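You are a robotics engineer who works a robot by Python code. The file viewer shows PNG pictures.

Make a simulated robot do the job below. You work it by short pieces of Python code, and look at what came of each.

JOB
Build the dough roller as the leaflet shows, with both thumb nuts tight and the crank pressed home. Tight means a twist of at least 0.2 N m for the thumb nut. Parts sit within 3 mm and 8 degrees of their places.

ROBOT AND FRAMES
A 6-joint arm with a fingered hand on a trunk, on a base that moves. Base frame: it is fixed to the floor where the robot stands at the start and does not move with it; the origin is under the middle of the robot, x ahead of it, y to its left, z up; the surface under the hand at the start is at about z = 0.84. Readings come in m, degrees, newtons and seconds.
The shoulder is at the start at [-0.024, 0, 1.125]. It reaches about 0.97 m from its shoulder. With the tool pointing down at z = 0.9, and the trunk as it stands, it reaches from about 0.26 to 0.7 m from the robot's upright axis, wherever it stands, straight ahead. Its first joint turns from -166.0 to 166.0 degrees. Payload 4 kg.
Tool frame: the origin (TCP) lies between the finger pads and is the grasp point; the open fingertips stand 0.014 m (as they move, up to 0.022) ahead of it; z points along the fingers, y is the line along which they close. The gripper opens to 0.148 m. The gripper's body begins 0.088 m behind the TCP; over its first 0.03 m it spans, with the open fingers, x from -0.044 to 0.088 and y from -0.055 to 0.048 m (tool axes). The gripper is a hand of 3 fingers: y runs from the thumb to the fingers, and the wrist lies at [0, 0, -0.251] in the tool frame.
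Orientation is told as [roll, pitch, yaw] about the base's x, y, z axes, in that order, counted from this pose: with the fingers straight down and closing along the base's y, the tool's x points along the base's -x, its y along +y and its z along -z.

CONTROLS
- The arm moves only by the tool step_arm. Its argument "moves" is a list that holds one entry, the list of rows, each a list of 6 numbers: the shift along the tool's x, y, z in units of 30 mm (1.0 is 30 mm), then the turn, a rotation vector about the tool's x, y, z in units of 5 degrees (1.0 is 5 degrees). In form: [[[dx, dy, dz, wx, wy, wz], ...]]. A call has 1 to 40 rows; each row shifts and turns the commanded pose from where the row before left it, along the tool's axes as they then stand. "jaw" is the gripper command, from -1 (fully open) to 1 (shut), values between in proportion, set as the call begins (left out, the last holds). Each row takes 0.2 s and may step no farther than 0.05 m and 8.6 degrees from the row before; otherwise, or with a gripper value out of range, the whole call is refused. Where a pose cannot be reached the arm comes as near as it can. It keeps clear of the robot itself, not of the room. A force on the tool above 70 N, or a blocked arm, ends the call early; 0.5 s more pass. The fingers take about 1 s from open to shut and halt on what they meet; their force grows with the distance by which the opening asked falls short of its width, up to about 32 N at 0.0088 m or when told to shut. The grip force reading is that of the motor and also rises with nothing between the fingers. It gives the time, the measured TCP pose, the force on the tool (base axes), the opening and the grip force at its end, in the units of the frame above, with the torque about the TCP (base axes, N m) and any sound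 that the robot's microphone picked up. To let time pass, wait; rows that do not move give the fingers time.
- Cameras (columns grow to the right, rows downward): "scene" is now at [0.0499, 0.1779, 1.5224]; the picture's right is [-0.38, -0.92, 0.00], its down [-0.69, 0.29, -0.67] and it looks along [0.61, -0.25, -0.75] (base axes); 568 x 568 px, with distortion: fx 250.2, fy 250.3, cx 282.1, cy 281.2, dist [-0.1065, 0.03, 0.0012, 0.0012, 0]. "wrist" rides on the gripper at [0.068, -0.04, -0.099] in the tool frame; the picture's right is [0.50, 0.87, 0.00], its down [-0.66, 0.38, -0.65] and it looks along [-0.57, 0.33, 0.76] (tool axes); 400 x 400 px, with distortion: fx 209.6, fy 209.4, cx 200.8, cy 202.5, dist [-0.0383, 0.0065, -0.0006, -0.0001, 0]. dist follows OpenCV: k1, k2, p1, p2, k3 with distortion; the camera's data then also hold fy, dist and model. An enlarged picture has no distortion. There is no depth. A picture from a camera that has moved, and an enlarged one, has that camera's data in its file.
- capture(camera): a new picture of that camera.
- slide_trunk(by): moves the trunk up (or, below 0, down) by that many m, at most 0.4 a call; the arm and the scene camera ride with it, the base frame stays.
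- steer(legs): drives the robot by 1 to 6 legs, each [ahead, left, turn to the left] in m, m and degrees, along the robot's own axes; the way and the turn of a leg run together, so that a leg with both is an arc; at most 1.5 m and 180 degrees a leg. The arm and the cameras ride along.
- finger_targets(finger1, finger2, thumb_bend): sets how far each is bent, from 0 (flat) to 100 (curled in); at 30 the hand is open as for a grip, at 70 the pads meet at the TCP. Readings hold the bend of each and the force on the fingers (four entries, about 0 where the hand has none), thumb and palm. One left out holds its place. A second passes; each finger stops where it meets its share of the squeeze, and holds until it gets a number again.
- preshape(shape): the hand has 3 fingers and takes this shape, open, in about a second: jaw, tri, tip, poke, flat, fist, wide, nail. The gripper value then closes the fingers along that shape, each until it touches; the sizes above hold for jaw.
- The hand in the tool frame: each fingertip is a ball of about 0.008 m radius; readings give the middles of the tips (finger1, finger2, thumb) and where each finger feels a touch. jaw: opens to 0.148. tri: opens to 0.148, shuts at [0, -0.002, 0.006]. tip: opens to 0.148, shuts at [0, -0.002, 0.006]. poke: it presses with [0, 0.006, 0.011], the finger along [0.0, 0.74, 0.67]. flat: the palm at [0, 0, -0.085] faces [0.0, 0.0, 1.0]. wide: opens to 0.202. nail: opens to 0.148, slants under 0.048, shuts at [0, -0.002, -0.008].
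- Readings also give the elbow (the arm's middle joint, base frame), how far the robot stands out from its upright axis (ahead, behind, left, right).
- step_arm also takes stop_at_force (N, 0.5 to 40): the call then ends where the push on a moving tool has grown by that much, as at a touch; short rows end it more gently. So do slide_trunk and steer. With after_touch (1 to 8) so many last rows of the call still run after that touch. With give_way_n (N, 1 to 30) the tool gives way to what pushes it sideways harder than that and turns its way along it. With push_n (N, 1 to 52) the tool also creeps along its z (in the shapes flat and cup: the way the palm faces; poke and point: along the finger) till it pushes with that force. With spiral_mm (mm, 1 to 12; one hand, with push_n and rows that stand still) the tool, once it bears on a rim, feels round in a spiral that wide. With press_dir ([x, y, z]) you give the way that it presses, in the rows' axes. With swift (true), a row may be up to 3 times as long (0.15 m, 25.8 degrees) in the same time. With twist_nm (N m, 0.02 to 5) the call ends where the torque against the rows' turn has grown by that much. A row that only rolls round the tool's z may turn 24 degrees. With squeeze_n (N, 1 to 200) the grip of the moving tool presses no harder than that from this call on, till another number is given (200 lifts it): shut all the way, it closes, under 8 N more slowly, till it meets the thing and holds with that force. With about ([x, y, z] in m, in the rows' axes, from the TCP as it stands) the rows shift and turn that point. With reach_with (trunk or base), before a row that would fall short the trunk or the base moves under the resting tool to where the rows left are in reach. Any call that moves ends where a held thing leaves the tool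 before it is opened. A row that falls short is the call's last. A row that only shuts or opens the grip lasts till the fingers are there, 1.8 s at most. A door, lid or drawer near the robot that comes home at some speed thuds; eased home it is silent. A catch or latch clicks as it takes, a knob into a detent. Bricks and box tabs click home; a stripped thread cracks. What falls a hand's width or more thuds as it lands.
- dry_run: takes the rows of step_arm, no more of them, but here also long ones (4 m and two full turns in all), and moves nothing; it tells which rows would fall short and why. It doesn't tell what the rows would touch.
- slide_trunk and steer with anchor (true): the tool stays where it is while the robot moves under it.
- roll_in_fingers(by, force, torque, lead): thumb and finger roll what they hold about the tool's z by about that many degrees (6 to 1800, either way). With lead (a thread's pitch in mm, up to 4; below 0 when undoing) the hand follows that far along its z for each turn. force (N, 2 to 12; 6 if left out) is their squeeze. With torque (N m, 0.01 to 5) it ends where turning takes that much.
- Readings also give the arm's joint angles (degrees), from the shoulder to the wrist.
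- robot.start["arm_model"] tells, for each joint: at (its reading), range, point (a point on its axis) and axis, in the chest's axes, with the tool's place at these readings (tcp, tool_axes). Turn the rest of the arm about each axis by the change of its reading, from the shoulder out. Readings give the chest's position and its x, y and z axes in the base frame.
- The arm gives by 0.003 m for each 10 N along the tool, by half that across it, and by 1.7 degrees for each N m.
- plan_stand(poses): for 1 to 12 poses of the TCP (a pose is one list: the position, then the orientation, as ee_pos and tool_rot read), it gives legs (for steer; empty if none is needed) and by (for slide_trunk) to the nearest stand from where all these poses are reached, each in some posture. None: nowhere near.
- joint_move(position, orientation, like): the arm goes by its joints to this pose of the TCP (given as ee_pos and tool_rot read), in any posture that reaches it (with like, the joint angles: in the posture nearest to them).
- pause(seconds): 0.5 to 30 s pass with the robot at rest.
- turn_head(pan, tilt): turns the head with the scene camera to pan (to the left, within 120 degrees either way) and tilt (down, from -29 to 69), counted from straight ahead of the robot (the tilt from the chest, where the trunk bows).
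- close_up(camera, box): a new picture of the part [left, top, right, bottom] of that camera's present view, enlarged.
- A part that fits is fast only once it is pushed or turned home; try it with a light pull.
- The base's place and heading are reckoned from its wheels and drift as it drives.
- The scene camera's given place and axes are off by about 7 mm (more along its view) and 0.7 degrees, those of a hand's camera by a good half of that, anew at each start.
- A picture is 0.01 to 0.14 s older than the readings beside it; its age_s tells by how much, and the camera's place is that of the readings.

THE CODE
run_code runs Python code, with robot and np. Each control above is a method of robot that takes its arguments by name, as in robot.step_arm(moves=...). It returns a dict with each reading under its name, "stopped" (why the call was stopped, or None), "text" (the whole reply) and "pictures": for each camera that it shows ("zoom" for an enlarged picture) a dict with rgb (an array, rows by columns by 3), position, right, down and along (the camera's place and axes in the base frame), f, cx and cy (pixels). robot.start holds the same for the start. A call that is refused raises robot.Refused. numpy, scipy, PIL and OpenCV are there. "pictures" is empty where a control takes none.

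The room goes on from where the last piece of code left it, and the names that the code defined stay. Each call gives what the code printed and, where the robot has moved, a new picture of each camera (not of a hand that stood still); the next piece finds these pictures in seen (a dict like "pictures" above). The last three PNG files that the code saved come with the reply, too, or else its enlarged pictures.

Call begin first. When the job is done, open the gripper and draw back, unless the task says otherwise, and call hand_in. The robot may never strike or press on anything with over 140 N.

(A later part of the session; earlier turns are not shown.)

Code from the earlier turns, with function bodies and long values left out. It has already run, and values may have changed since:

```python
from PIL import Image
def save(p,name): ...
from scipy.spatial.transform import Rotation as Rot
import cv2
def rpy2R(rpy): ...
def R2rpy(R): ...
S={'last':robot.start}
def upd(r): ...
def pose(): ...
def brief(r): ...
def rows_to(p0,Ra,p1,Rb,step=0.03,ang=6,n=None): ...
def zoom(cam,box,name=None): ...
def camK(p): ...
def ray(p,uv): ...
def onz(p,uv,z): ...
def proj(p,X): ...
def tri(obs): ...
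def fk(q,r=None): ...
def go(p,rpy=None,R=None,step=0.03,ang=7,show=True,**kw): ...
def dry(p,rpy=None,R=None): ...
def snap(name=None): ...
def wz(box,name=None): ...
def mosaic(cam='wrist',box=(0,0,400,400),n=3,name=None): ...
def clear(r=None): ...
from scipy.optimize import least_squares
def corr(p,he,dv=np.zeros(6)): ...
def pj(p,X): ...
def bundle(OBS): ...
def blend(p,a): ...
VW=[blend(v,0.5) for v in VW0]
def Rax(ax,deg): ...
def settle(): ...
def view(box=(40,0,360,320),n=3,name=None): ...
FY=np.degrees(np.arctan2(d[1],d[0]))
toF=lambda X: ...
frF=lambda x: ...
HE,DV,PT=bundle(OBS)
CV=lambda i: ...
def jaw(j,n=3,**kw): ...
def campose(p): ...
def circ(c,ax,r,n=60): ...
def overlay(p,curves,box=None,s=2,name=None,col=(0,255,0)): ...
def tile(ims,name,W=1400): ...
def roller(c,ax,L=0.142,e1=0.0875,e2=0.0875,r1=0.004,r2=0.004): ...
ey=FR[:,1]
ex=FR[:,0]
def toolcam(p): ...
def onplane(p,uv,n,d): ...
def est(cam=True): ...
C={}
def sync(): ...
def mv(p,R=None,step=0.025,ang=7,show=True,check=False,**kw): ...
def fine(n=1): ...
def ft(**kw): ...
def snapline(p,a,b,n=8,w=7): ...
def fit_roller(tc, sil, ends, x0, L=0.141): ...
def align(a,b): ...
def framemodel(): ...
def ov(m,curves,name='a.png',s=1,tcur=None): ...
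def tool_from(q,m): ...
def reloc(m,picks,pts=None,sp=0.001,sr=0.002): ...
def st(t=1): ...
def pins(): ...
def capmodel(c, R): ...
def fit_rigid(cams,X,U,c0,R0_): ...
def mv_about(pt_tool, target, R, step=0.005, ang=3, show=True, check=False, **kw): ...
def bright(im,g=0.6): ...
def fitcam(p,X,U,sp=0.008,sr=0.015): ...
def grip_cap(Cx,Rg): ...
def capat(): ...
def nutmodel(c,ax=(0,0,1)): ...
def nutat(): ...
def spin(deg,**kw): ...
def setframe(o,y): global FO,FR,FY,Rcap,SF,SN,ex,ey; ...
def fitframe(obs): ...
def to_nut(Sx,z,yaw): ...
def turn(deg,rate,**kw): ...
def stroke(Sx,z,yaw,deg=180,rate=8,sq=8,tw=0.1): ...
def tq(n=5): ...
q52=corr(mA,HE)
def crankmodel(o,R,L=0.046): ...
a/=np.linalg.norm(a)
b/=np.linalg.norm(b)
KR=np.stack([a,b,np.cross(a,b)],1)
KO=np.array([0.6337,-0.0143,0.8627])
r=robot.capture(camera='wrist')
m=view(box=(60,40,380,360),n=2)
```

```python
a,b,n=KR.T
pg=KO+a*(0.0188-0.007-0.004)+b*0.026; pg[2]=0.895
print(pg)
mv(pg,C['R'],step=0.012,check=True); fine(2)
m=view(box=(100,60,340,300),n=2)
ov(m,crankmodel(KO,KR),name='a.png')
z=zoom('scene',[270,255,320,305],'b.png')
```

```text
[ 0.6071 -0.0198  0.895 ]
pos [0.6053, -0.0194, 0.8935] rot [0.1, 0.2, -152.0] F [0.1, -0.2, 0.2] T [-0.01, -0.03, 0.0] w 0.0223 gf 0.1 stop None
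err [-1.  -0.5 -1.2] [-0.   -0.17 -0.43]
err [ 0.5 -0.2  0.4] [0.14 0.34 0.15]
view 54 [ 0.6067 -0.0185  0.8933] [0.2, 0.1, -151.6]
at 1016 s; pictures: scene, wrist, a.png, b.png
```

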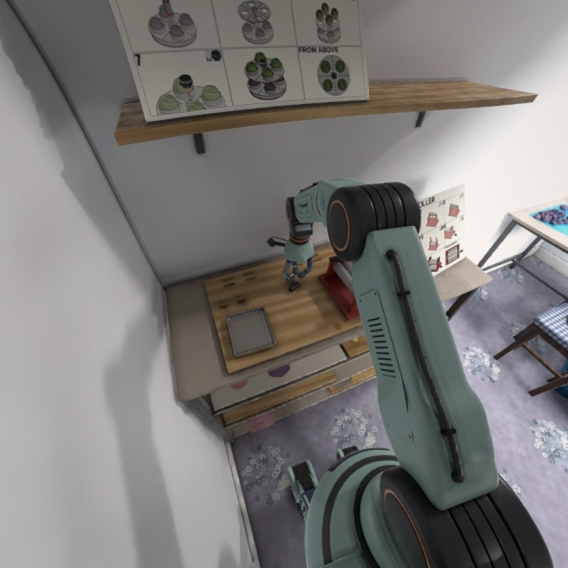

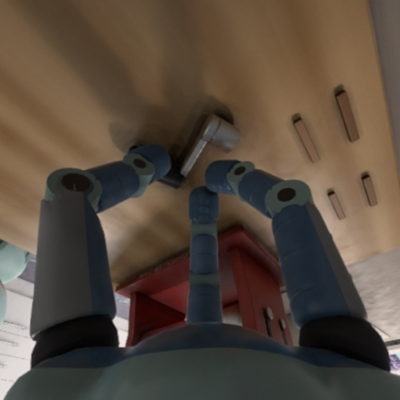

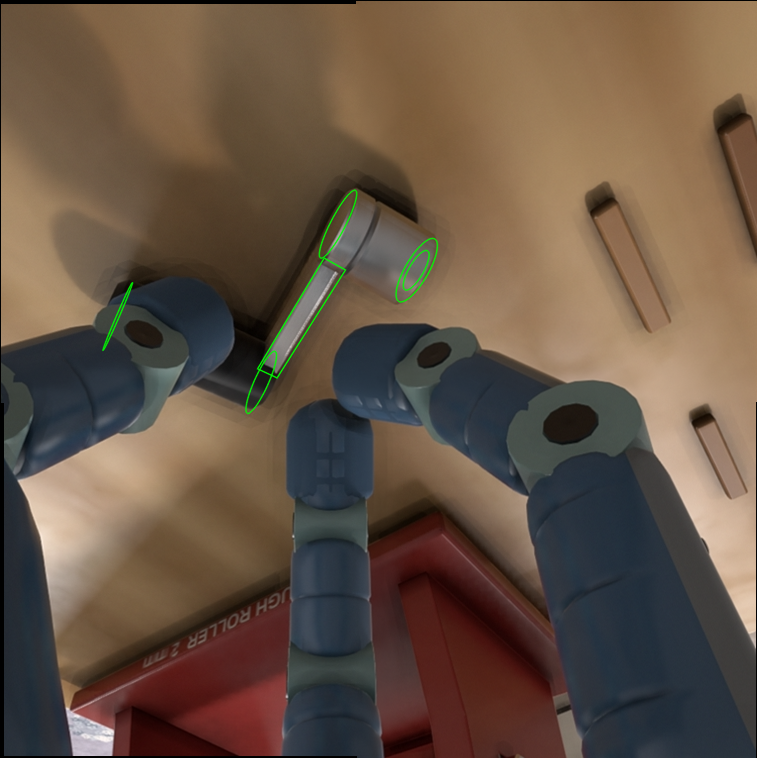

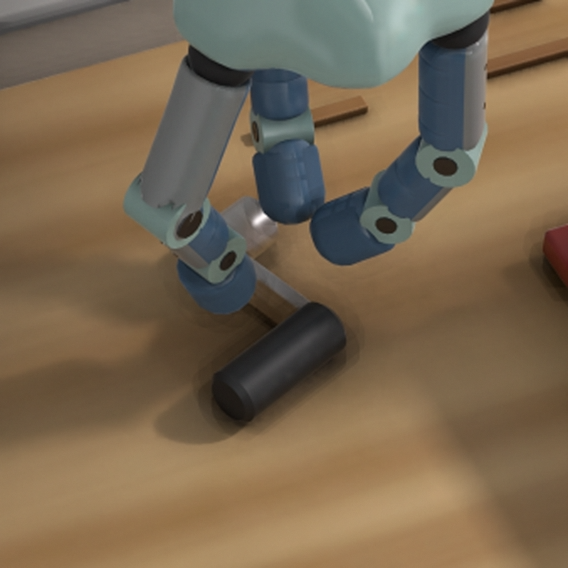

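```python
pg=KO+a*(0.0188-0.007-0.003)+b*0.0265; pg[2]=0.880
mv(pg,C['R'],step=0.004,stop_at_force=2.5)
pg[2]=0.872
mv(pg,C['R'],step=0.002,stop_at_force=2.5)
st(0.6)
m=view(box=(100,60,340,300),n=2)
ov(m,crankmodel(KO,KR),name='a.png')
z=zoom('scene',[270,255,320,305],'b.png')
```

```text
pos [0.6056, -0.0171, 0.8795] rot [0.2, 0.0, -151.6] F [-0.9, -0.6, -0.2] T [0.0, 0.02, -0.01] w 0.0223 gf 0.0 stop None
pos [0.605, -0.0185, 0.8726] rot [0.2, 0.1, -151.6] F [0.3, 0.9, 0.4] T [0.01, 0.01, 0.02] w 0.0246 gf 0.0 stop stopped in row 5: the force on the tool changed by as much as was asked; the commanded pose now lies on the row's line, as far along as the tool got
F [-0.07, 0.34, 0.1] T [0.0, 0.0, 0.01] ff [0.0, 0.0, 0.0, 0.0, 0.1, 0.0] touch None tips [[0.0085, 0.0055, 0.0056], [-0.009, 0.0051, 0.0056], [-0.0003, -0.0326, 0.0065]] [69.0, 69.0, 57.0]
view 55 [ 0.6051 -0.0184  0.8726] [0.2, 0.1, -151.6]
at 1020 s; pictures: scene, wrist, a.png, b.png
```

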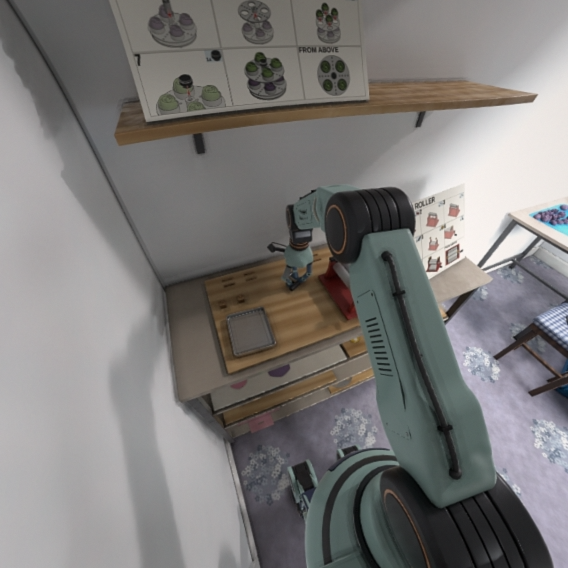

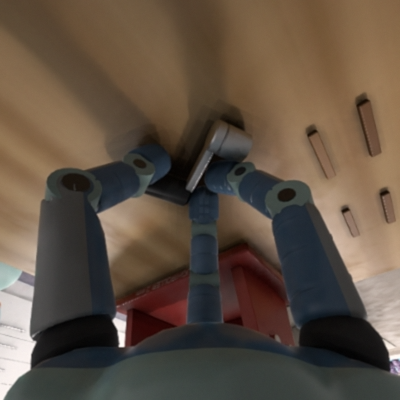

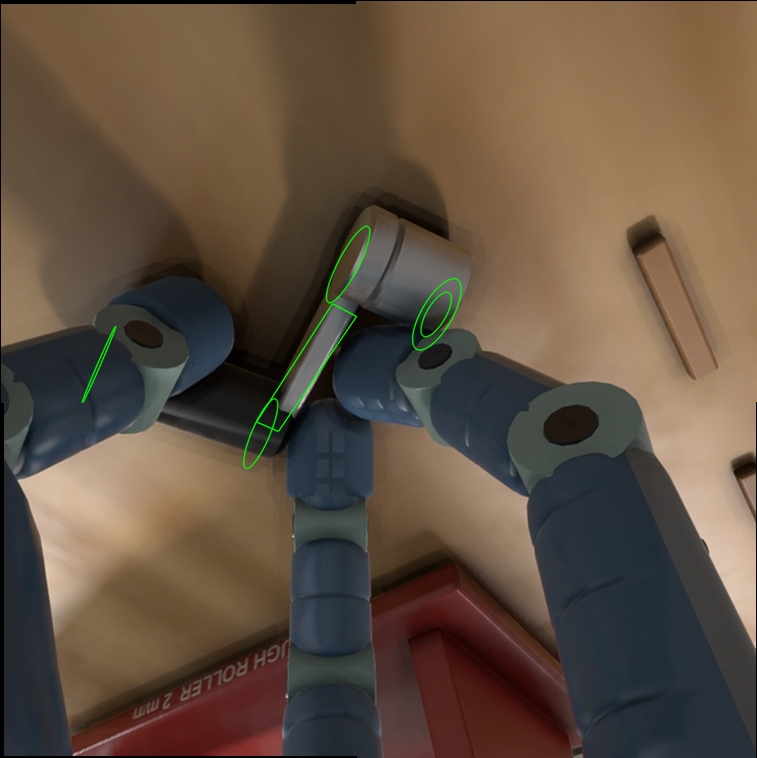

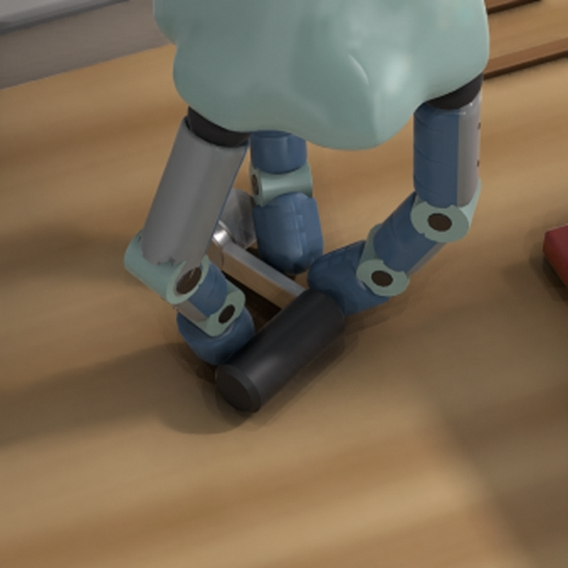

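```python
m=view(box=(150,100,270,220),n=1)
KO2=KO-b*0.0035
ov(m,crankmodel(KO2,KR),name='a.png',s=2)
print(m['rgb'].shape)
```

```text
view 56 [ 0.6051 -0.0184  0.8726] [0.2, 0.1, -151.6]
(399, 399, 3)
at 1021 s; pictures: scene, wrist, a.png
```

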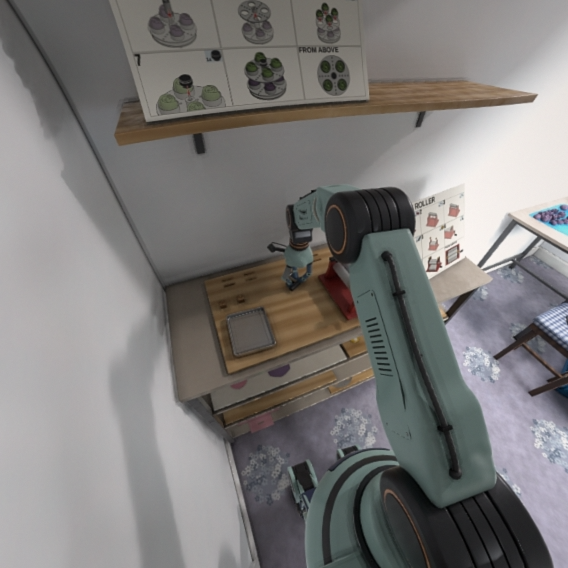

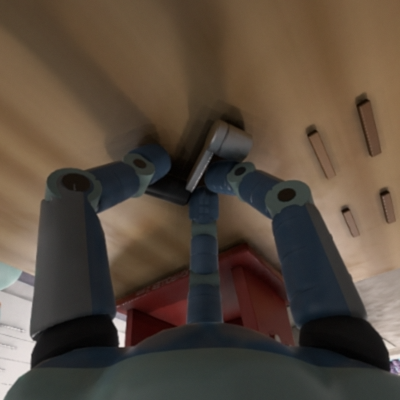

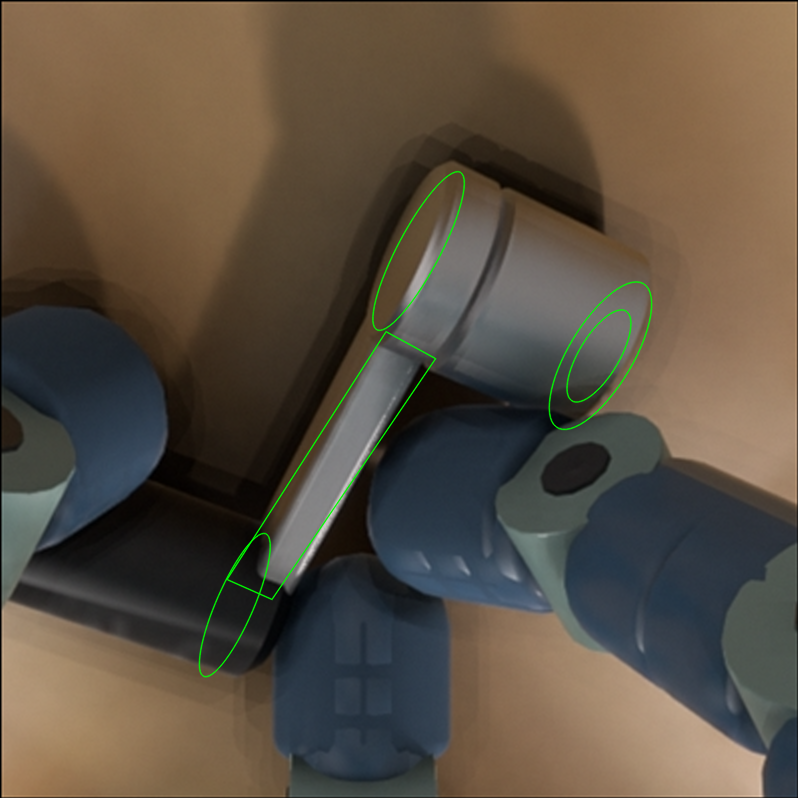

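```python
p=C['p'].copy(); p[2]=0.8706
mv(p,C['R'],step=0.001,stop_at_force=3.0)
st(0.6)
r=jaw(1,n=6,squeeze_n=12); brief(r)
st(0.8)
m=view(box=(130,100,270,240),n=1)
ov(m,crankmodel(KO2,KR),name='a.png',s=2)
z=zoom('scene',[270,255,320,305],'b.png')
```

```text
pos [0.6057, -0.0205, 0.8707] rot [0.2, 0.1, -151.6] F [0.4, 0.2, 1.1] T [-0.01, 0.0, 0.02] w 0.0229 gf 0.2 stop None
F [0.19, 0.14, 0.35] T [-0.01, 0.0, 0.03] ff [0.0, 0.1, 0.0, 0.0, 0.3, 0.0] touch None tips [[0.0085, 0.0055, 0.0056], [-0.009, 0.0051, 0.0056], [-0.0003, -0.0326, 0.0065]] [69.0, 69.0, 57.0]
pos [0.6058, -0.0206, 0.8709] rot [0.2, 0.1, -151.6] F [1.0, -0.7, 1.8] T [-0.02, 0.02, -0.03] w 0.0045 gf 11.9 stop None
F [0.38, -0.26, 0.88] T [-0.01, -0.02, 0.01] ff [0.0, 0.0, 0.1, 0.0, 10.1, 0.1] touch [None, None, [-0.0003, -0.0091, 0.0044]] tips [[0.005, 0.0017, 0.006], [-0.0049, 0.0012, 0.0056], [0.0003, -0.0149, 0.0051]] [71.0, 71.0, 66.0]
view 57 [ 0.6057 -0.0207  0.871 ] [0.2, 0.1, -151.6]
at 1025 s; pictures: scene, wrist, a.png, b.png
```

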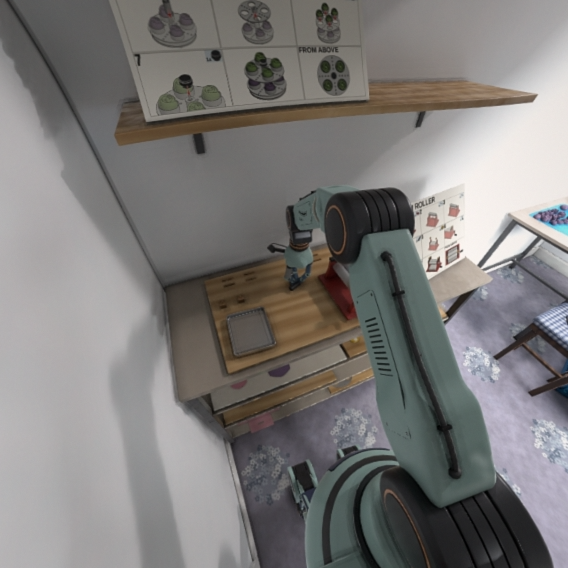

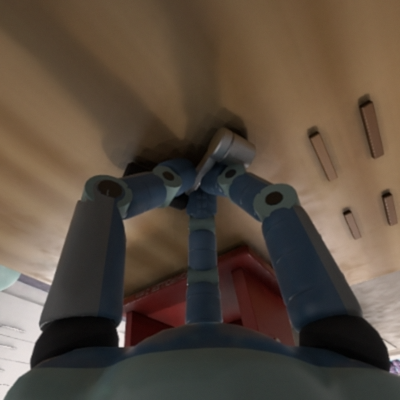

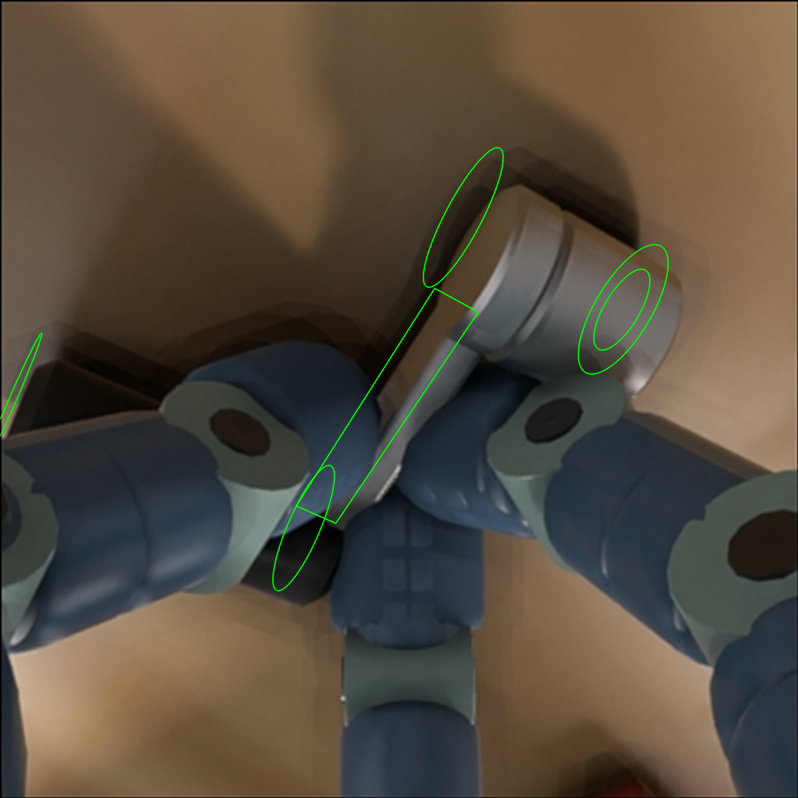

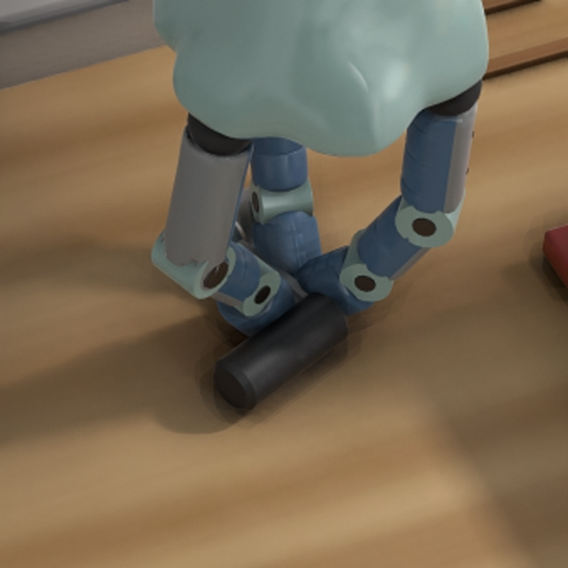

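```python
p=C['p'].copy(); p[2]+=0.015
mv(p,C['R'],step=0.003)
st(0.8)
m=view(box=(120,100,270,250),n=1,name='a.png')
z=zoom('scene',[270,255,320,305],'b.png')
```

```text
pos [0.6075, -0.0191, 0.8843] rot [0.2, 0.1, -151.6] F [0.0, -0.2, 0.0] T [-0.02, 0.05, -0.02] w 0.0045 gf 11.6 stop None
F [-0.16, 0.12, -0.57] T [0.02, 0.02, -0.02] ff [0.1, 0.1, 0.0, 0.0, 10.5, 0.1] touch [None, None, [0.0003, -0.0096, 0.0049]] tips [[0.0055, -0.0001, 0.0055], [-0.0049, 0.0012, 0.0056], [0.0003, -0.0149, 0.0051]] [71.0, 71.0, 66.0]
view 58 [ 0.6073 -0.0193  0.8841] [0.2, 0.1, -151.6]
at 1028 s; pictures: scene, wrist, a.png, b.png
```

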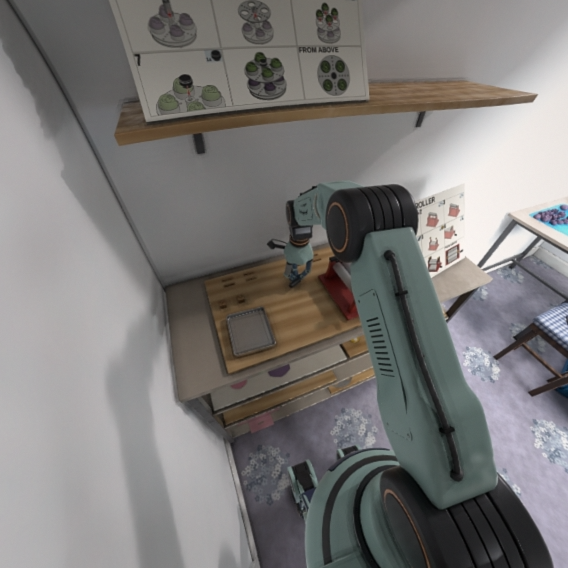

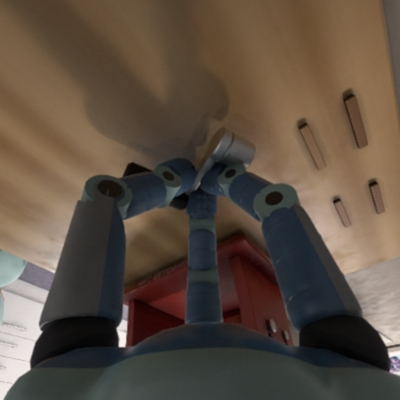

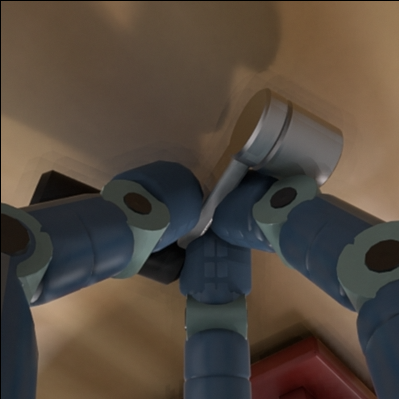

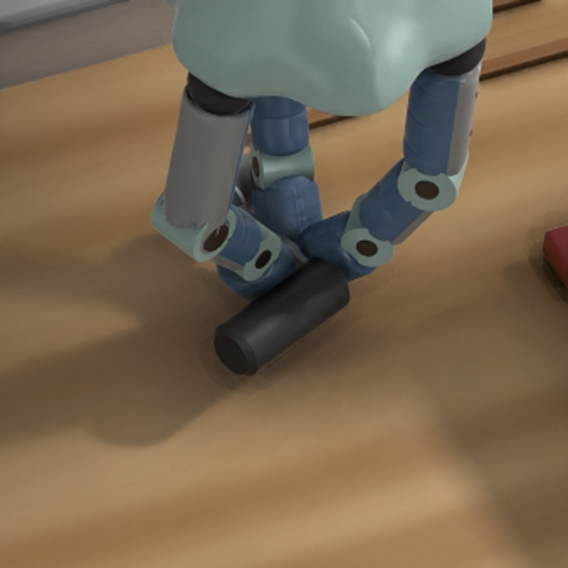

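```python
mh=view(box=(195,115,265,185),n=1)
mk=view(box=(115,150,195,230),n=1)
def big(m,name,s=2,g=0.7):
    im=(255*(m['rgb']/255.)**g).astype(np.uint8)
    im=cv2.resize(im,None,fx=s,fy=s,interpolation=cv2.INTER_CUBIC); Image.fromarray(im).save(name)
big(mh,'a.png');big(mk,'b.png',g=0.5)
```

```text
view 59 [ 0.6073 -0.0193  0.8841] [0.2, 0.1, -151.6]
view 60 [ 0.6073 -0.0193  0.8841] [0.2, 0.1, -151.6]
at 1029 s; pictures: scene, wrist, a.png, b.png
```

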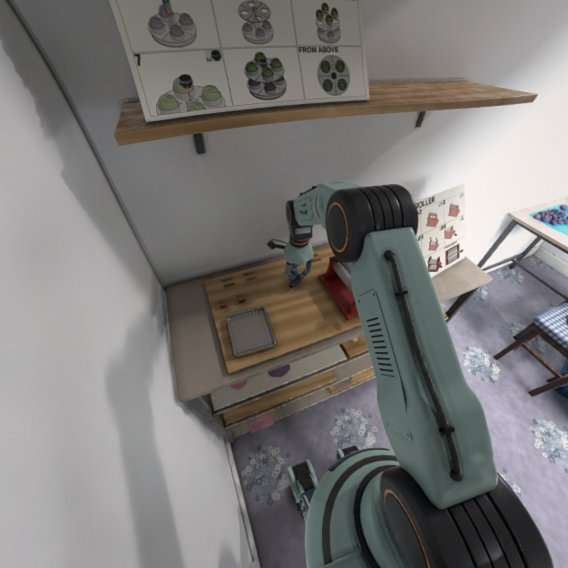

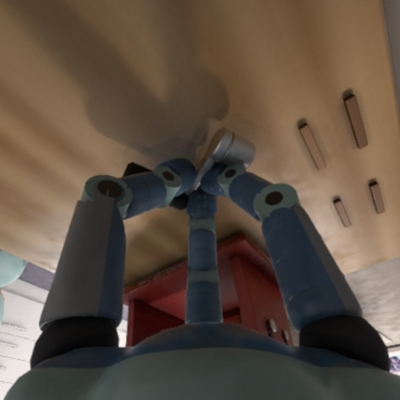

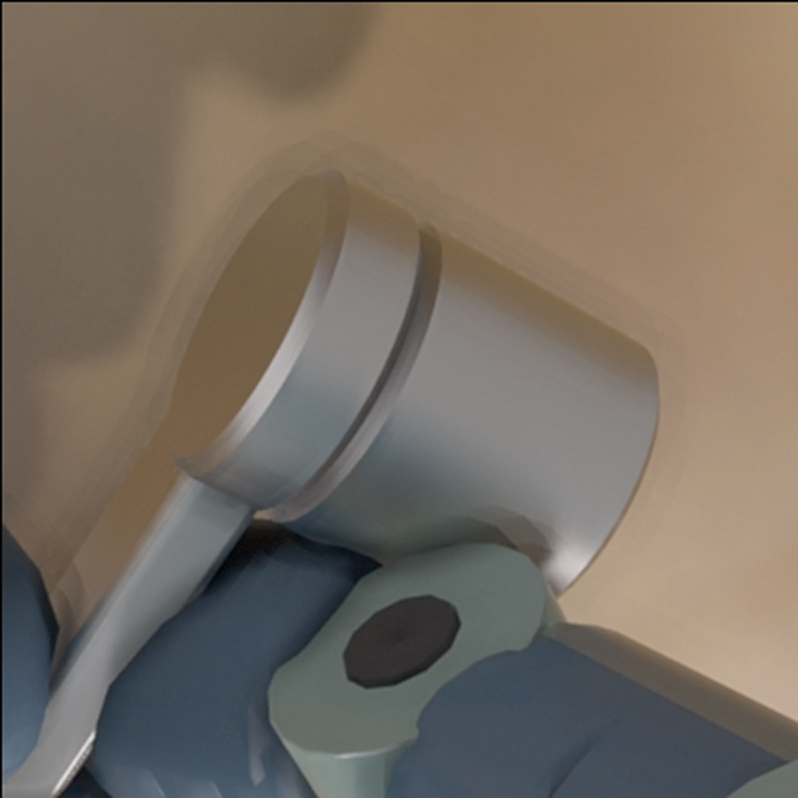

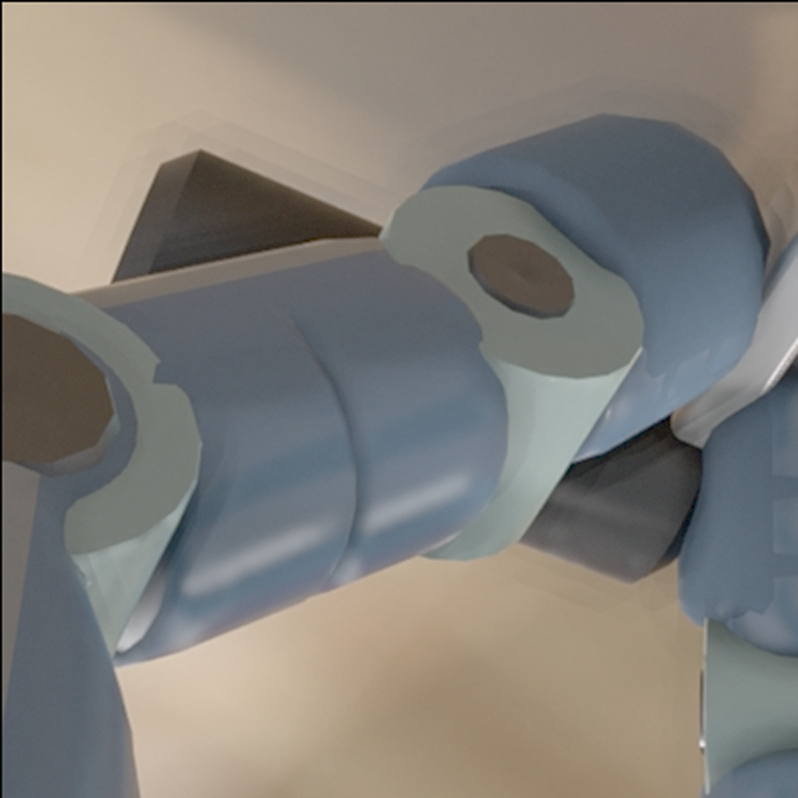

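```python
def rays(cam,U):
    U=np.array(U,float);d=np.c_[(U[:,0]-cam['cx'])/cam['f'],(U[:,1]-cam['cy'])/cam['f'],np.ones(len(U))]@np.stack([cam['right'],cam['down'],cam['along']],0)
    return d/np.linalg.norm(d,axis=1,keepdims=True)
def r_circ(cam,U,c,ax,r):
    P=circ(c,ax,r,n=721);out=[]
    for d in rays(cam,U):
        v=P-cam['position'];dist=np.linalg.norm(v-np.outer(v@d,d),axis=1);out.append(dist.min())
    return np.array(out)*1000
def r_cyl(cam,U,c,ax,r):
    out=[]
    for d in rays(cam,U):
        nn=np.cross(d,ax);nn/=np.linalg.norm(nn);out.append(abs((c-cam['position'])@nn)-r)
    return np.array(out)*1000
def crank_res(o,R,obs,D):
    a,b,n=R.T;out=[]
    for cam,kind,U in obs:
        if kind=='back_o': out.append(r_circ(cam,U,o+a*(D['len']-D['ch']),a,D['rh']))
        if kind=='back_i': out.append(r_circ(cam,U,o+a*D['len'],a,D['rh']-D['ch']))
        if kind=='groove': out.append(r_circ(cam,U,o+a*D['g'],a,D['rh']-0.0004))
        if kind=='hub': out.append(r_cyl(cam,U,o,a,D['rh']))
        if kind=='open': out.append(r_circ(cam,U,o+a*0.0004,a,D['rh']-0.0002))
        if kind=='handle': out.append(r_cyl(cam,U,o+b*D['L'],a,D['rk']))
        if kind=='hend': out.append(r_circ(cam,U,o+b*D['L']+a*D['he'],a,D['rk']-0.0015))
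    return out
KD=dict(len=0.0215,ch=0.0008,rh=0.008,g=0.0163,L=0.046,rk=0.009,he=0.058)
def fitcrank(obs,o0,R0,D=KD,free=()):
    def un(x):
        DD=dict(D)
        for i,k in enumerate(free): DD[k]=D[k]+x[6+i]
        return o0+x[:3],Rot.from_rotvec(x[3:6]*30).as_matrix()@R0,DD
    def f(x):
        o,R,DD=un(x);return np.concatenate(crank_res(o,R,obs,DD)+[x[6:]/0.001*0.15])
    s=least_squares(f,np.zeros(6+len(free)),x_scale=0.001,loss='soft_l1',f_scale=0.2,diff_step=None,jac='3-point')
    o,R,DD=un(s.x)
    print('o',(o*1000).round(1),'a',R[:,0].round(3),'b',R[:,1].round(3),{k:round(DD[k]*1000,1) for k in free})
    for (cam,kind,U),r in zip(obs,crank_res(o,R,obs,DD)): print(' ',kind,r.round(2))
    return o,R,DD
ch_,ck_=toolcam(mh),toolcam(mk)
H=lambda L:np.array(L,float)/2
obs=[(ch_,'back_o',H([(347,220),(335,270),(310,330),(280,385),(245,435),(215,465)])),
 (ch_,'back_i',H([(322,240),(295,315),(255,390),(215,438),(175,400),(200,330),(240,255),(290,190)])),
 (ch_,'groove',H([(425,270),(408,335),(378,395),(340,455),(300,497)])),
 (ch_,'hub',H([(355,185),(410,215),(450,238),(550,292),(635,340),(300,535),(360,557)])),
 (ch_,'open',H([(657,415),(645,470),(620,525),(590,570)])),
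 (ck_,'handle',H([(205,153),(290,190),(375,228),(530,545),(580,563),(630,580)])),
 (ck_,'hend',H([(163,165),(140,215),(115,275)]))]
Rt0=np.array([[0,-1,0],[-1,0,0],[0,0,-1]],float).T
o0=np.array([0.029,0.012,0.008])
print(np.linalg.det(Rt0))
oT,RT,_=fitcrank(obs,o0,Rt0)
oT2,RT2,KD2=fitcrank(obs,oT,RT,free=('len','ch','g','L','rk','he'))
im1=overlay(ch_,crankmodel(oT,RT),box=[0,0,399,399],s=1.7);im2=overlay(ck_,crankmodel(oT,RT),box=[0,0,399,399],s=1.7)
tile([im1,im2],'a.png')
```

```text
1.0
o [31.2  9.5  2.2] a [-0.023 -0.999 -0.049] b [-0.995  0.018  0.099] {}
  back_o [0.05 0.04 0.15 0.19 0.14 0.04]
  back_i [0.05 0.09 0.06 0.01 0.14 0.13 0.24 0.01]
  groove [0.5  0.42 0.27 0.32 0.5 ]
  hub [0.16 0.16 0.11 0.13 0.05 0.85 0.55]
  open [0.46 0.36 0.25 0.09]
  handle [ 0.11 -0.07 -0.33 -0.06 -0.02 -0.04]
  hend [0.13 0.01 0.13]
o [32.4  7.2 -2.2] a [-0.023 -1.    -0.015] b [-0.991  0.02   0.13 ] {'len': np.float64(20.2), 'ch': np.float64(0.7), 'g': np.float64(14.8), 'L': np.float64(46.1), 'rk': np.float64(8.5), 'he': np.float64(55.6)}
  back_o [0.04 0.05 0.01 0.03 0.03 0.02]
  back_i [0.03 0.   0.04 0.02 0.09 0.02 0.07 0.04]
  groove [0.07 0.06 0.06 0.04 0.01]
  hub [-0.02  0.01 -0.01  0.07  0.06  0.33 -0.01]
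  open [0.21 0.07 0.03 0.11]
  handle [ 0.09  0.02 -0.11  0.07  0.02 -0.1 ]
  hend [0.02 0.02 0.01]
at 1029 s; pictures: a.png
```

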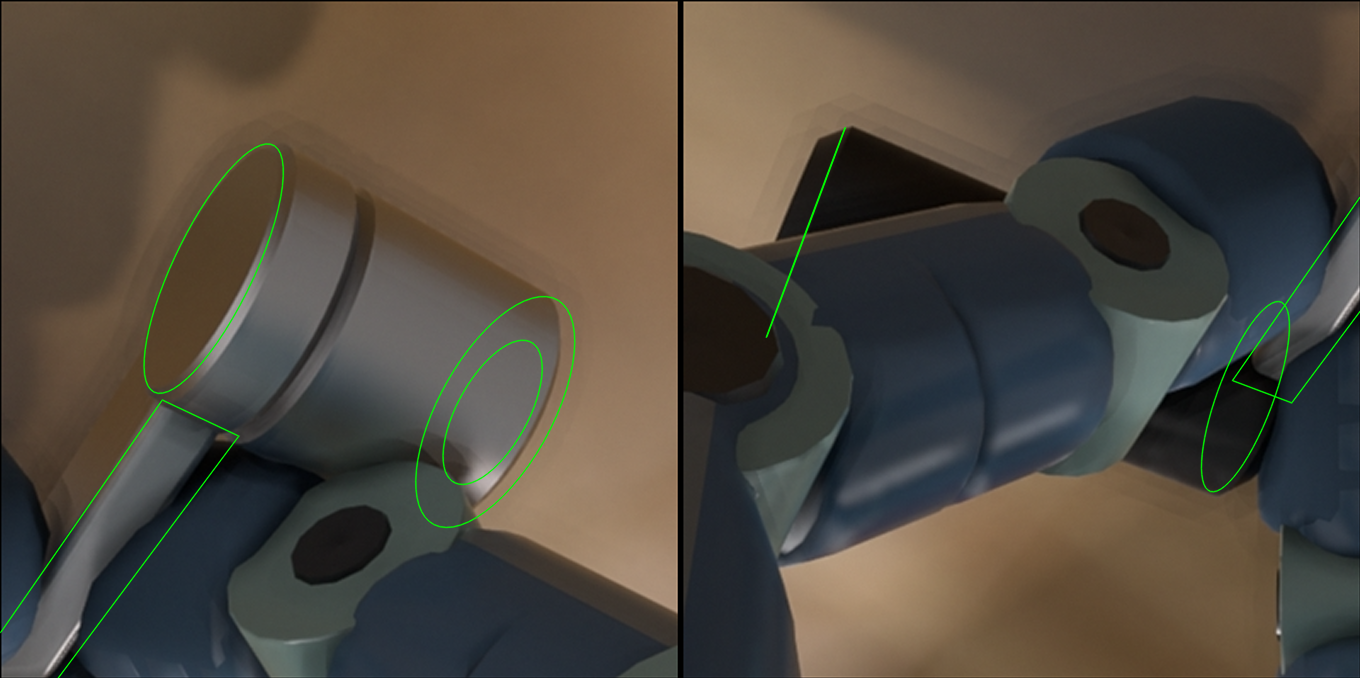

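```python
big(VW[56],'a.png',s=3,g=0.7)
```

```text
at 1029 s; pictures: a.png
```

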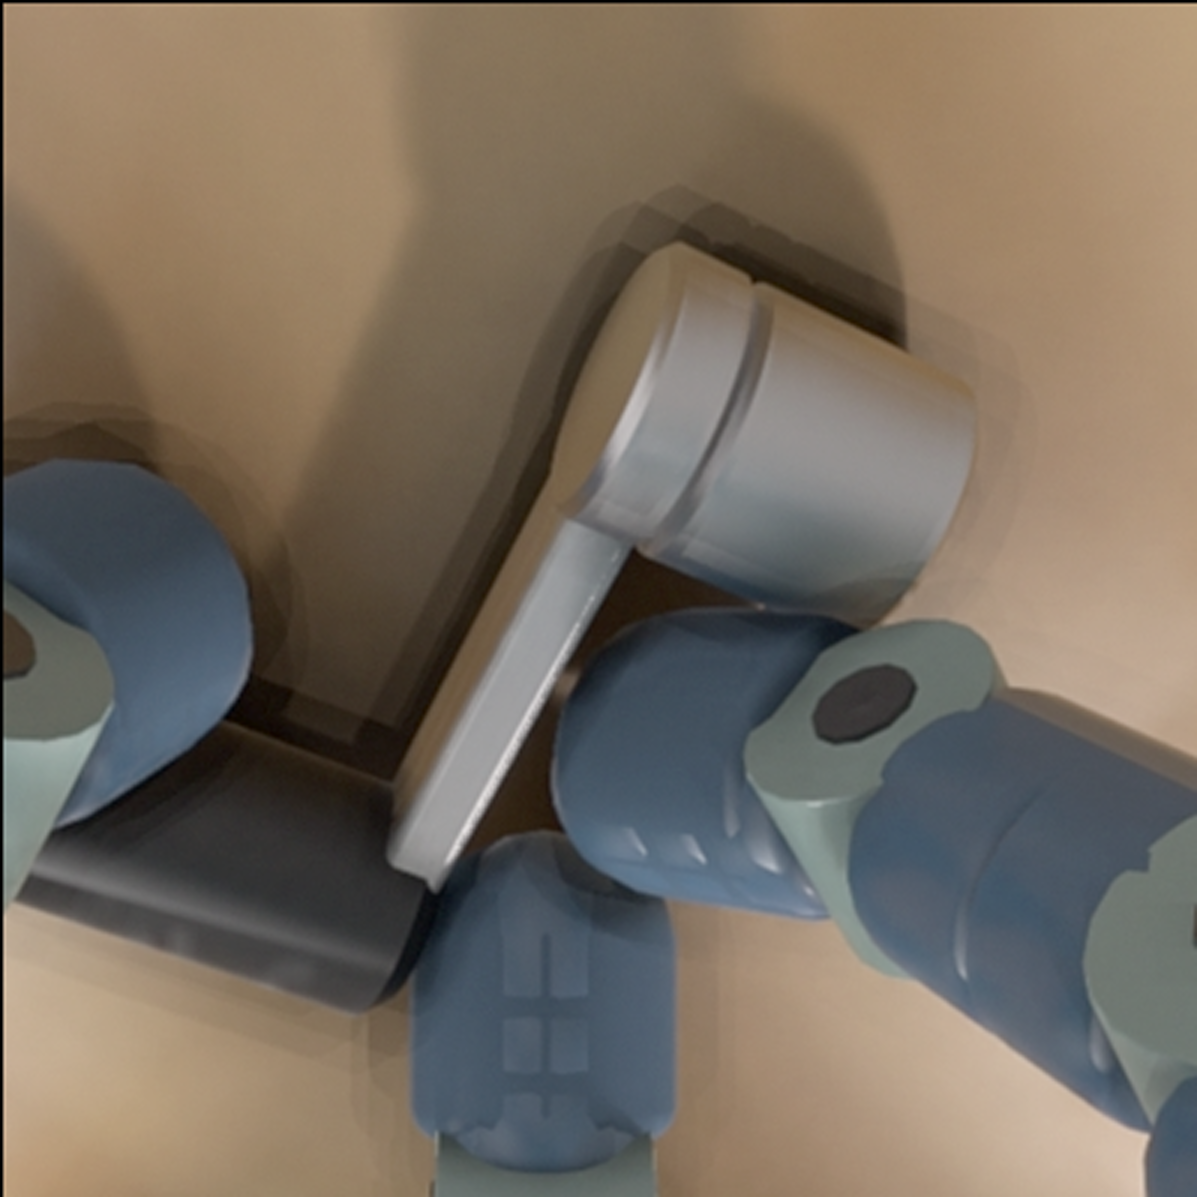

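```python
c56=corr(VW[56],HE)
T3=lambda L:np.array(L,float)/3
obsB=[(c56,'back_o',T3([(683,290),(668,360),(640,425),(605,485)])),
 (c56,'back_i',T3([(670,285),(655,345),(625,415),(592,475),(555,450),(575,380),(610,310)])),
 (c56,'groove',T3([(757,310),(745,370),(720,435),(690,490),(660,530)])),
 (c56,'hub',T3([(690,247),(740,273),(790,294),(880,340),(960,380),(680,570),(750,600)])),
 (c56,'open',T3([(974,440),(958,500),(930,560),(900,603)])),
 (c56,'handle',T3([(230,722),(310,753),(385,781),(30,908),(170,955),(340,1008)]))]
keys=('rh','len','ch','g','L','rk','he')
def un(x):
    DD={k:KD[k]+x[12+i] for i,k in enumerate(keys)}
    return oT+x[:3],Rot.from_rotvec(x[3:6]*30).as_matrix()@RT,KO2+x[6:9],Rot.from_rotvec(x[9:12]*30).as_matrix()@KR,DD
def f(x):
    o,R,oB,RB,DD=un(x)
    return np.concatenate(crank_res(o,R,obs,DD)+crank_res(oB,RB,obsB,DD)+[x[12:]/0.001*0.03,[(oB[2]-0.8545-DD['rh'])*1000*0.5,((oB+RB[:,1]*DD['L'])[2]-0.8545-DD['rk'])*1000*0.5,RB[2,0]*50]])
s=least_squares(f,np.zeros(19),x_scale=0.001,loss='soft_l1',f_scale=0.2,jac='3-point')
oT3,RT3,oB,RB,KD3=un(s.x)
print((oT3*1000).round(1),RT3.round(3),oB.round(4),RB.round(3),{k:round(v*1000,2) for k,v in KD3.items()})
print(s.fun.round(2))
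```

```text
[29.1 11.4  6.6] [[-0.027 -1.    -0.01 ]
 [-1.     0.027  0.012]
 [-0.011  0.011 -1.   ]] [ 0.6378 -0.0111  0.8634] [[-0.55  -0.835  0.001]
 [ 0.835 -0.55  -0.004]
 [ 0.004 -0.002  1.   ]] {'rh': np.float64(8.89), 'len': np.float64(21.74), 'ch': np.float64(0.78), 'g': np.float64(16.0), 'L': np.float64(44.79), 'rk': np.float64(8.84), 'he': np.float64(60.17)}
[ 0.05  0.07  0.04  0.06  0.11  0.17  0.02  0.04  0.03  0.17  0.05  0.02  0.07  0.03  0.16  0.16  0.02  0.03  0.05 -0.06 -0.04 -0.08 -0.01 -0.04  0.07 -0.3
  0.15  0.03  0.11  0.17  0.02 -0.06 -0.21  0.01 -0.03 -0.15  0.    0.02  0.03  0.12  0.17  0.16  0.11  0.09  0.12  0.06  0.12  0.06  0.21  0.08  0.03  0.04
  0.05  0.07  0.04  0.05 -0.03  0.14  0.04 -0.02  0.05  0.05  0.11  0.09  0.01  0.04  0.11  0.04  0.04  0.14  0.16 -0.1   0.03  0.01 -0.   -0.01 -0.04 -0.
  0.07  0.01  0.    0.19]
at 1029 s; pictures: none, as the robot has not moved
```

```python
KD=dict(len=0.022,ch=0.0008,rh=0.009,g=0.016,L=0.045,rk=0.009,he=0.060)
def crankmodel(o,R,L=0.045):
    a,b,n=R.T
    return [circ(o+a*0.0008,a,0.009),circ(o,a,0.005),circ(o+a*0.016,a,0.0086),circ(o+a*0.022,a,0.0082),circ(o+a*0.0225+b*L,a,0.009),circ(o+a*0.0585+b*L,a,0.009)]
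oT,RT=np.array([0.0289,0.0116,0.0071]),RT3.copy()
def kpose(o,th,oT_=None,RT_=None):
    oT_=oT if oT_ is None else oT_;RT_=RT if RT_ is None else RT_
    a=-ex;b=Rax(ex,th)@(-ey);Rk=np.stack([a,b,np.cross(a,b)],1);R=Rk@RT_.T
    return o-R@oT_,R
p=C['p'].copy();p[2]=0.975
mv(p,C['R'],step=0.012,check=True)
R1=rpy2R([0,0,FY-90])
mv(frF([-0.15,0.14,0.985]),R1,step=0.015,ang=4,check=True)
st(0.6)
pk,Rk=kpose(frF([-0.135,0.016,0.922]),58);print(pk,R2rpy(Rk))
dry(frF([-0.18,0.0,0.97]),R=Rk)
print(clear())
```

```text
pos [0.606, -0.0173, 0.9729] rot [0.3, 0.1, -151.6] F [-0.2, -0.7, -0.6] T [-0.01, 0.01, 0.0] w 0.0045 gf 12.0 stop None
pos [0.345, -0.0534, 0.9839] rot [-0.1, 0.0, -82.9] F [0.5, -0.2, -0.9] T [0.02, -0.02, 0.01] w 0.0045 gf 11.8 stop None
F [-0.66, 0.03, -0.74] T [-0.01, 0.0, 0.02] ff [0.0, 0.1, 0.0, 0.0, 10.4, 0.1] touch [None, None, [0.0006, -0.0092, 0.0055]] tips [[0.0055, -0.0001, 0.0055], [-0.0049, 0.0012, 0.0056], [0.0003, -0.0149, 0.0051]] [71.0, 71.0, 66.0]
[ 0.3665 -0.1988  0.9017] [ -1.7446  57.3803 -85.6756]
every row is in reach
fingertips at the last pose, as now bent (base frame): [[0.335, -0.19, 0.972], [0.335, -0.196, 0.963], [0.32, -0.195, 0.968]]
0.198
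at 1036 s; pictures: scene, wrist
```

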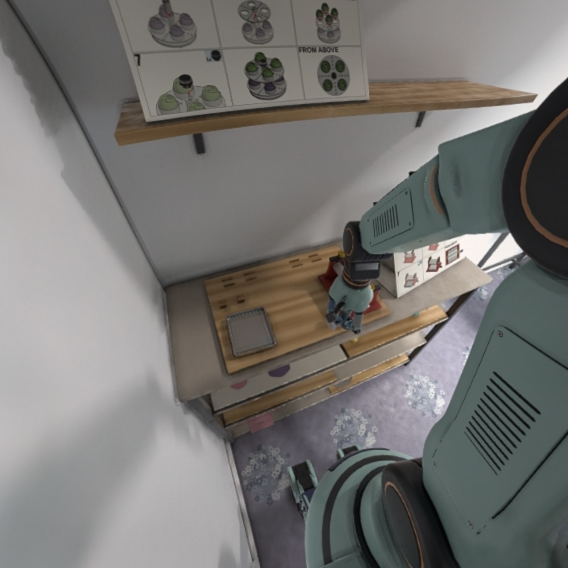

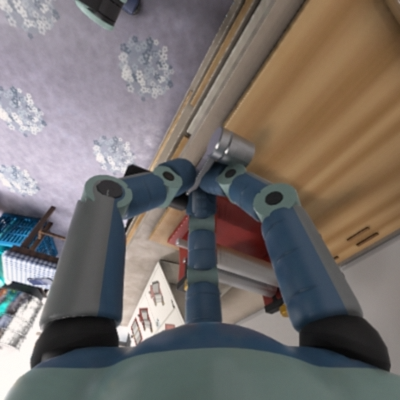

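```python
mv(frF([-0.18,0.0,0.975]),Rk,step=0.012,ang=3,check=True)
pk,Rk=kpose(frF([-0.150,0.016,0.922]),58)
print(clear())
mv(pk+[0,0,0.02],Rk,step=0.008,check=True,stop_at_force=5)
st(0.6)
zoom('scene',[290,200,450,360],'a.png')
m=view(box=(120,60,360,300),n=2)
ov(m,framemodel()+[circ(frF([-0.1145,0.016,0.922]),ex,0.005)],name='b.png',tcur=crankmodel(oT,RT))
```

```text
pos [0.3337, -0.1962, 0.9755] rot [-2.0, 57.4, -85.8] F [0.6, -0.2, -0.6] T [-0.02, -0.02, -0.01] w 0.0045 gf 12.5 stop None
0.29
pos [0.352, -0.1991, 0.9196] rot [-2.0, 57.4, -85.8] F [-1.1, 0.1, 0.1] T [0.0, 0.03, 0.04] w 0.0045 gf 11.6 stop None
F [0.06, -0.13, -0.62] T [0.01, 0.0, 0.0] ff [0.0, 0.1, 0.1, 0.0, 10.3, 0.0] touch [None, None, [-0.0005, -0.0085, 0.005]] tips [[0.0055, -0.0001, 0.0055], [-0.0049, 0.0012, 0.0056], [0.0003, -0.0149, 0.0051]] [71.0, 71.0, 66.0]
view 61 [ 0.3518 -0.199   0.9199] [-2.0, 57.3, -85.8]
at 1044 s; pictures: scene, wrist, a.png, b.png
```

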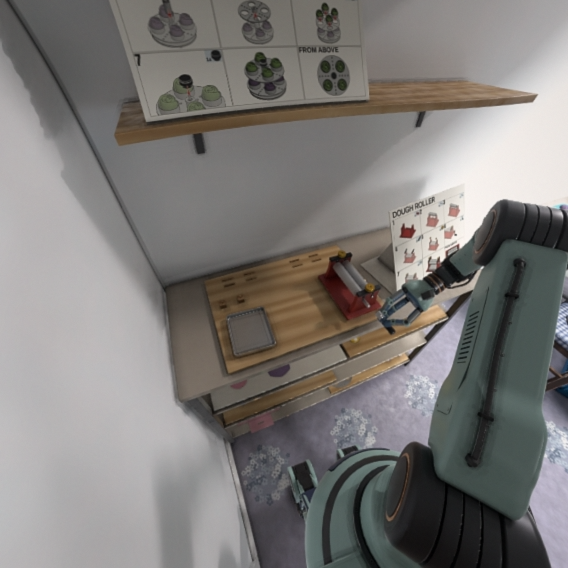

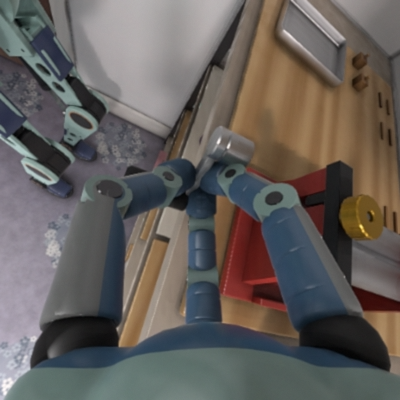

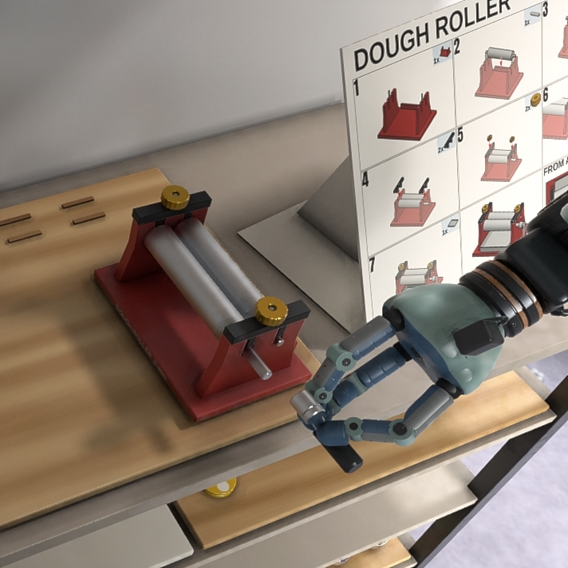

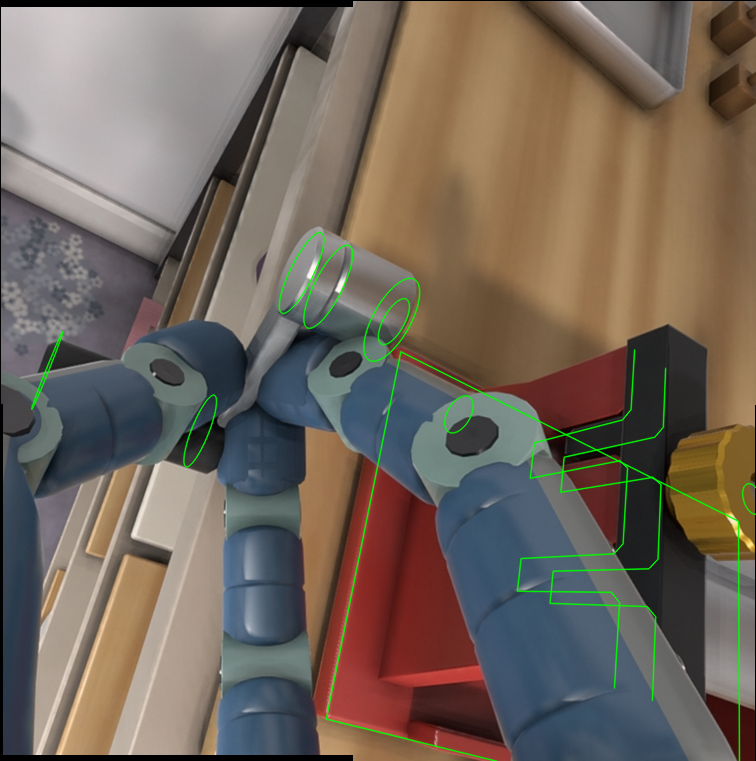

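```python
pk,Rk=kpose(frF([-0.140,0.016,0.922]),58)
mv(pk,Rk,step=0.005,check=True,stop_at_force=4)
pk,Rk=kpose(frF([-0.127,0.016,0.922]),58)
mv(pk,Rk,step=0.003,check=True,stop_at_force=3)
fine(1)
m=view(box=(195,105,305,215),n=1)
big(m,'a.png',s=2.5,g=0.7)
zs=zoom('scene',[350,275,405,330],'b.png')
im=ov(m,framemodel()+[circ(frF([-0.1145,0.016,0.922]),ex,0.005),circ(frF([-0.095,0.016,0.922]),ex,0.005)],name='c.png',tcur=crankmodel(oT,RT),s=2)
```

```text
pos [0.3615, -0.199, 0.9011] rot [-1.9, 57.4, -85.9] F [0.7, -0.3, -0.4] T [0.0, -0.01, 0.02] w 0.0045 gf 12.3 stop None
pos [0.3745, -0.1965, 0.9019] rot [-2.0, 57.4, -85.9] F [0.3, -1.0, -1.3] T [0.02, -0.02, 0.01] w 0.0045 gf 11.9 stop None
err [0.4 0.9 0.6] [-0.07  0.09  0.01]
view 62 [ 0.3741 -0.1976  0.9005] [-1.9, 57.2, -85.9]
at 1048 s; pictures: scene, wrist, a.png, b.png, c.png
```

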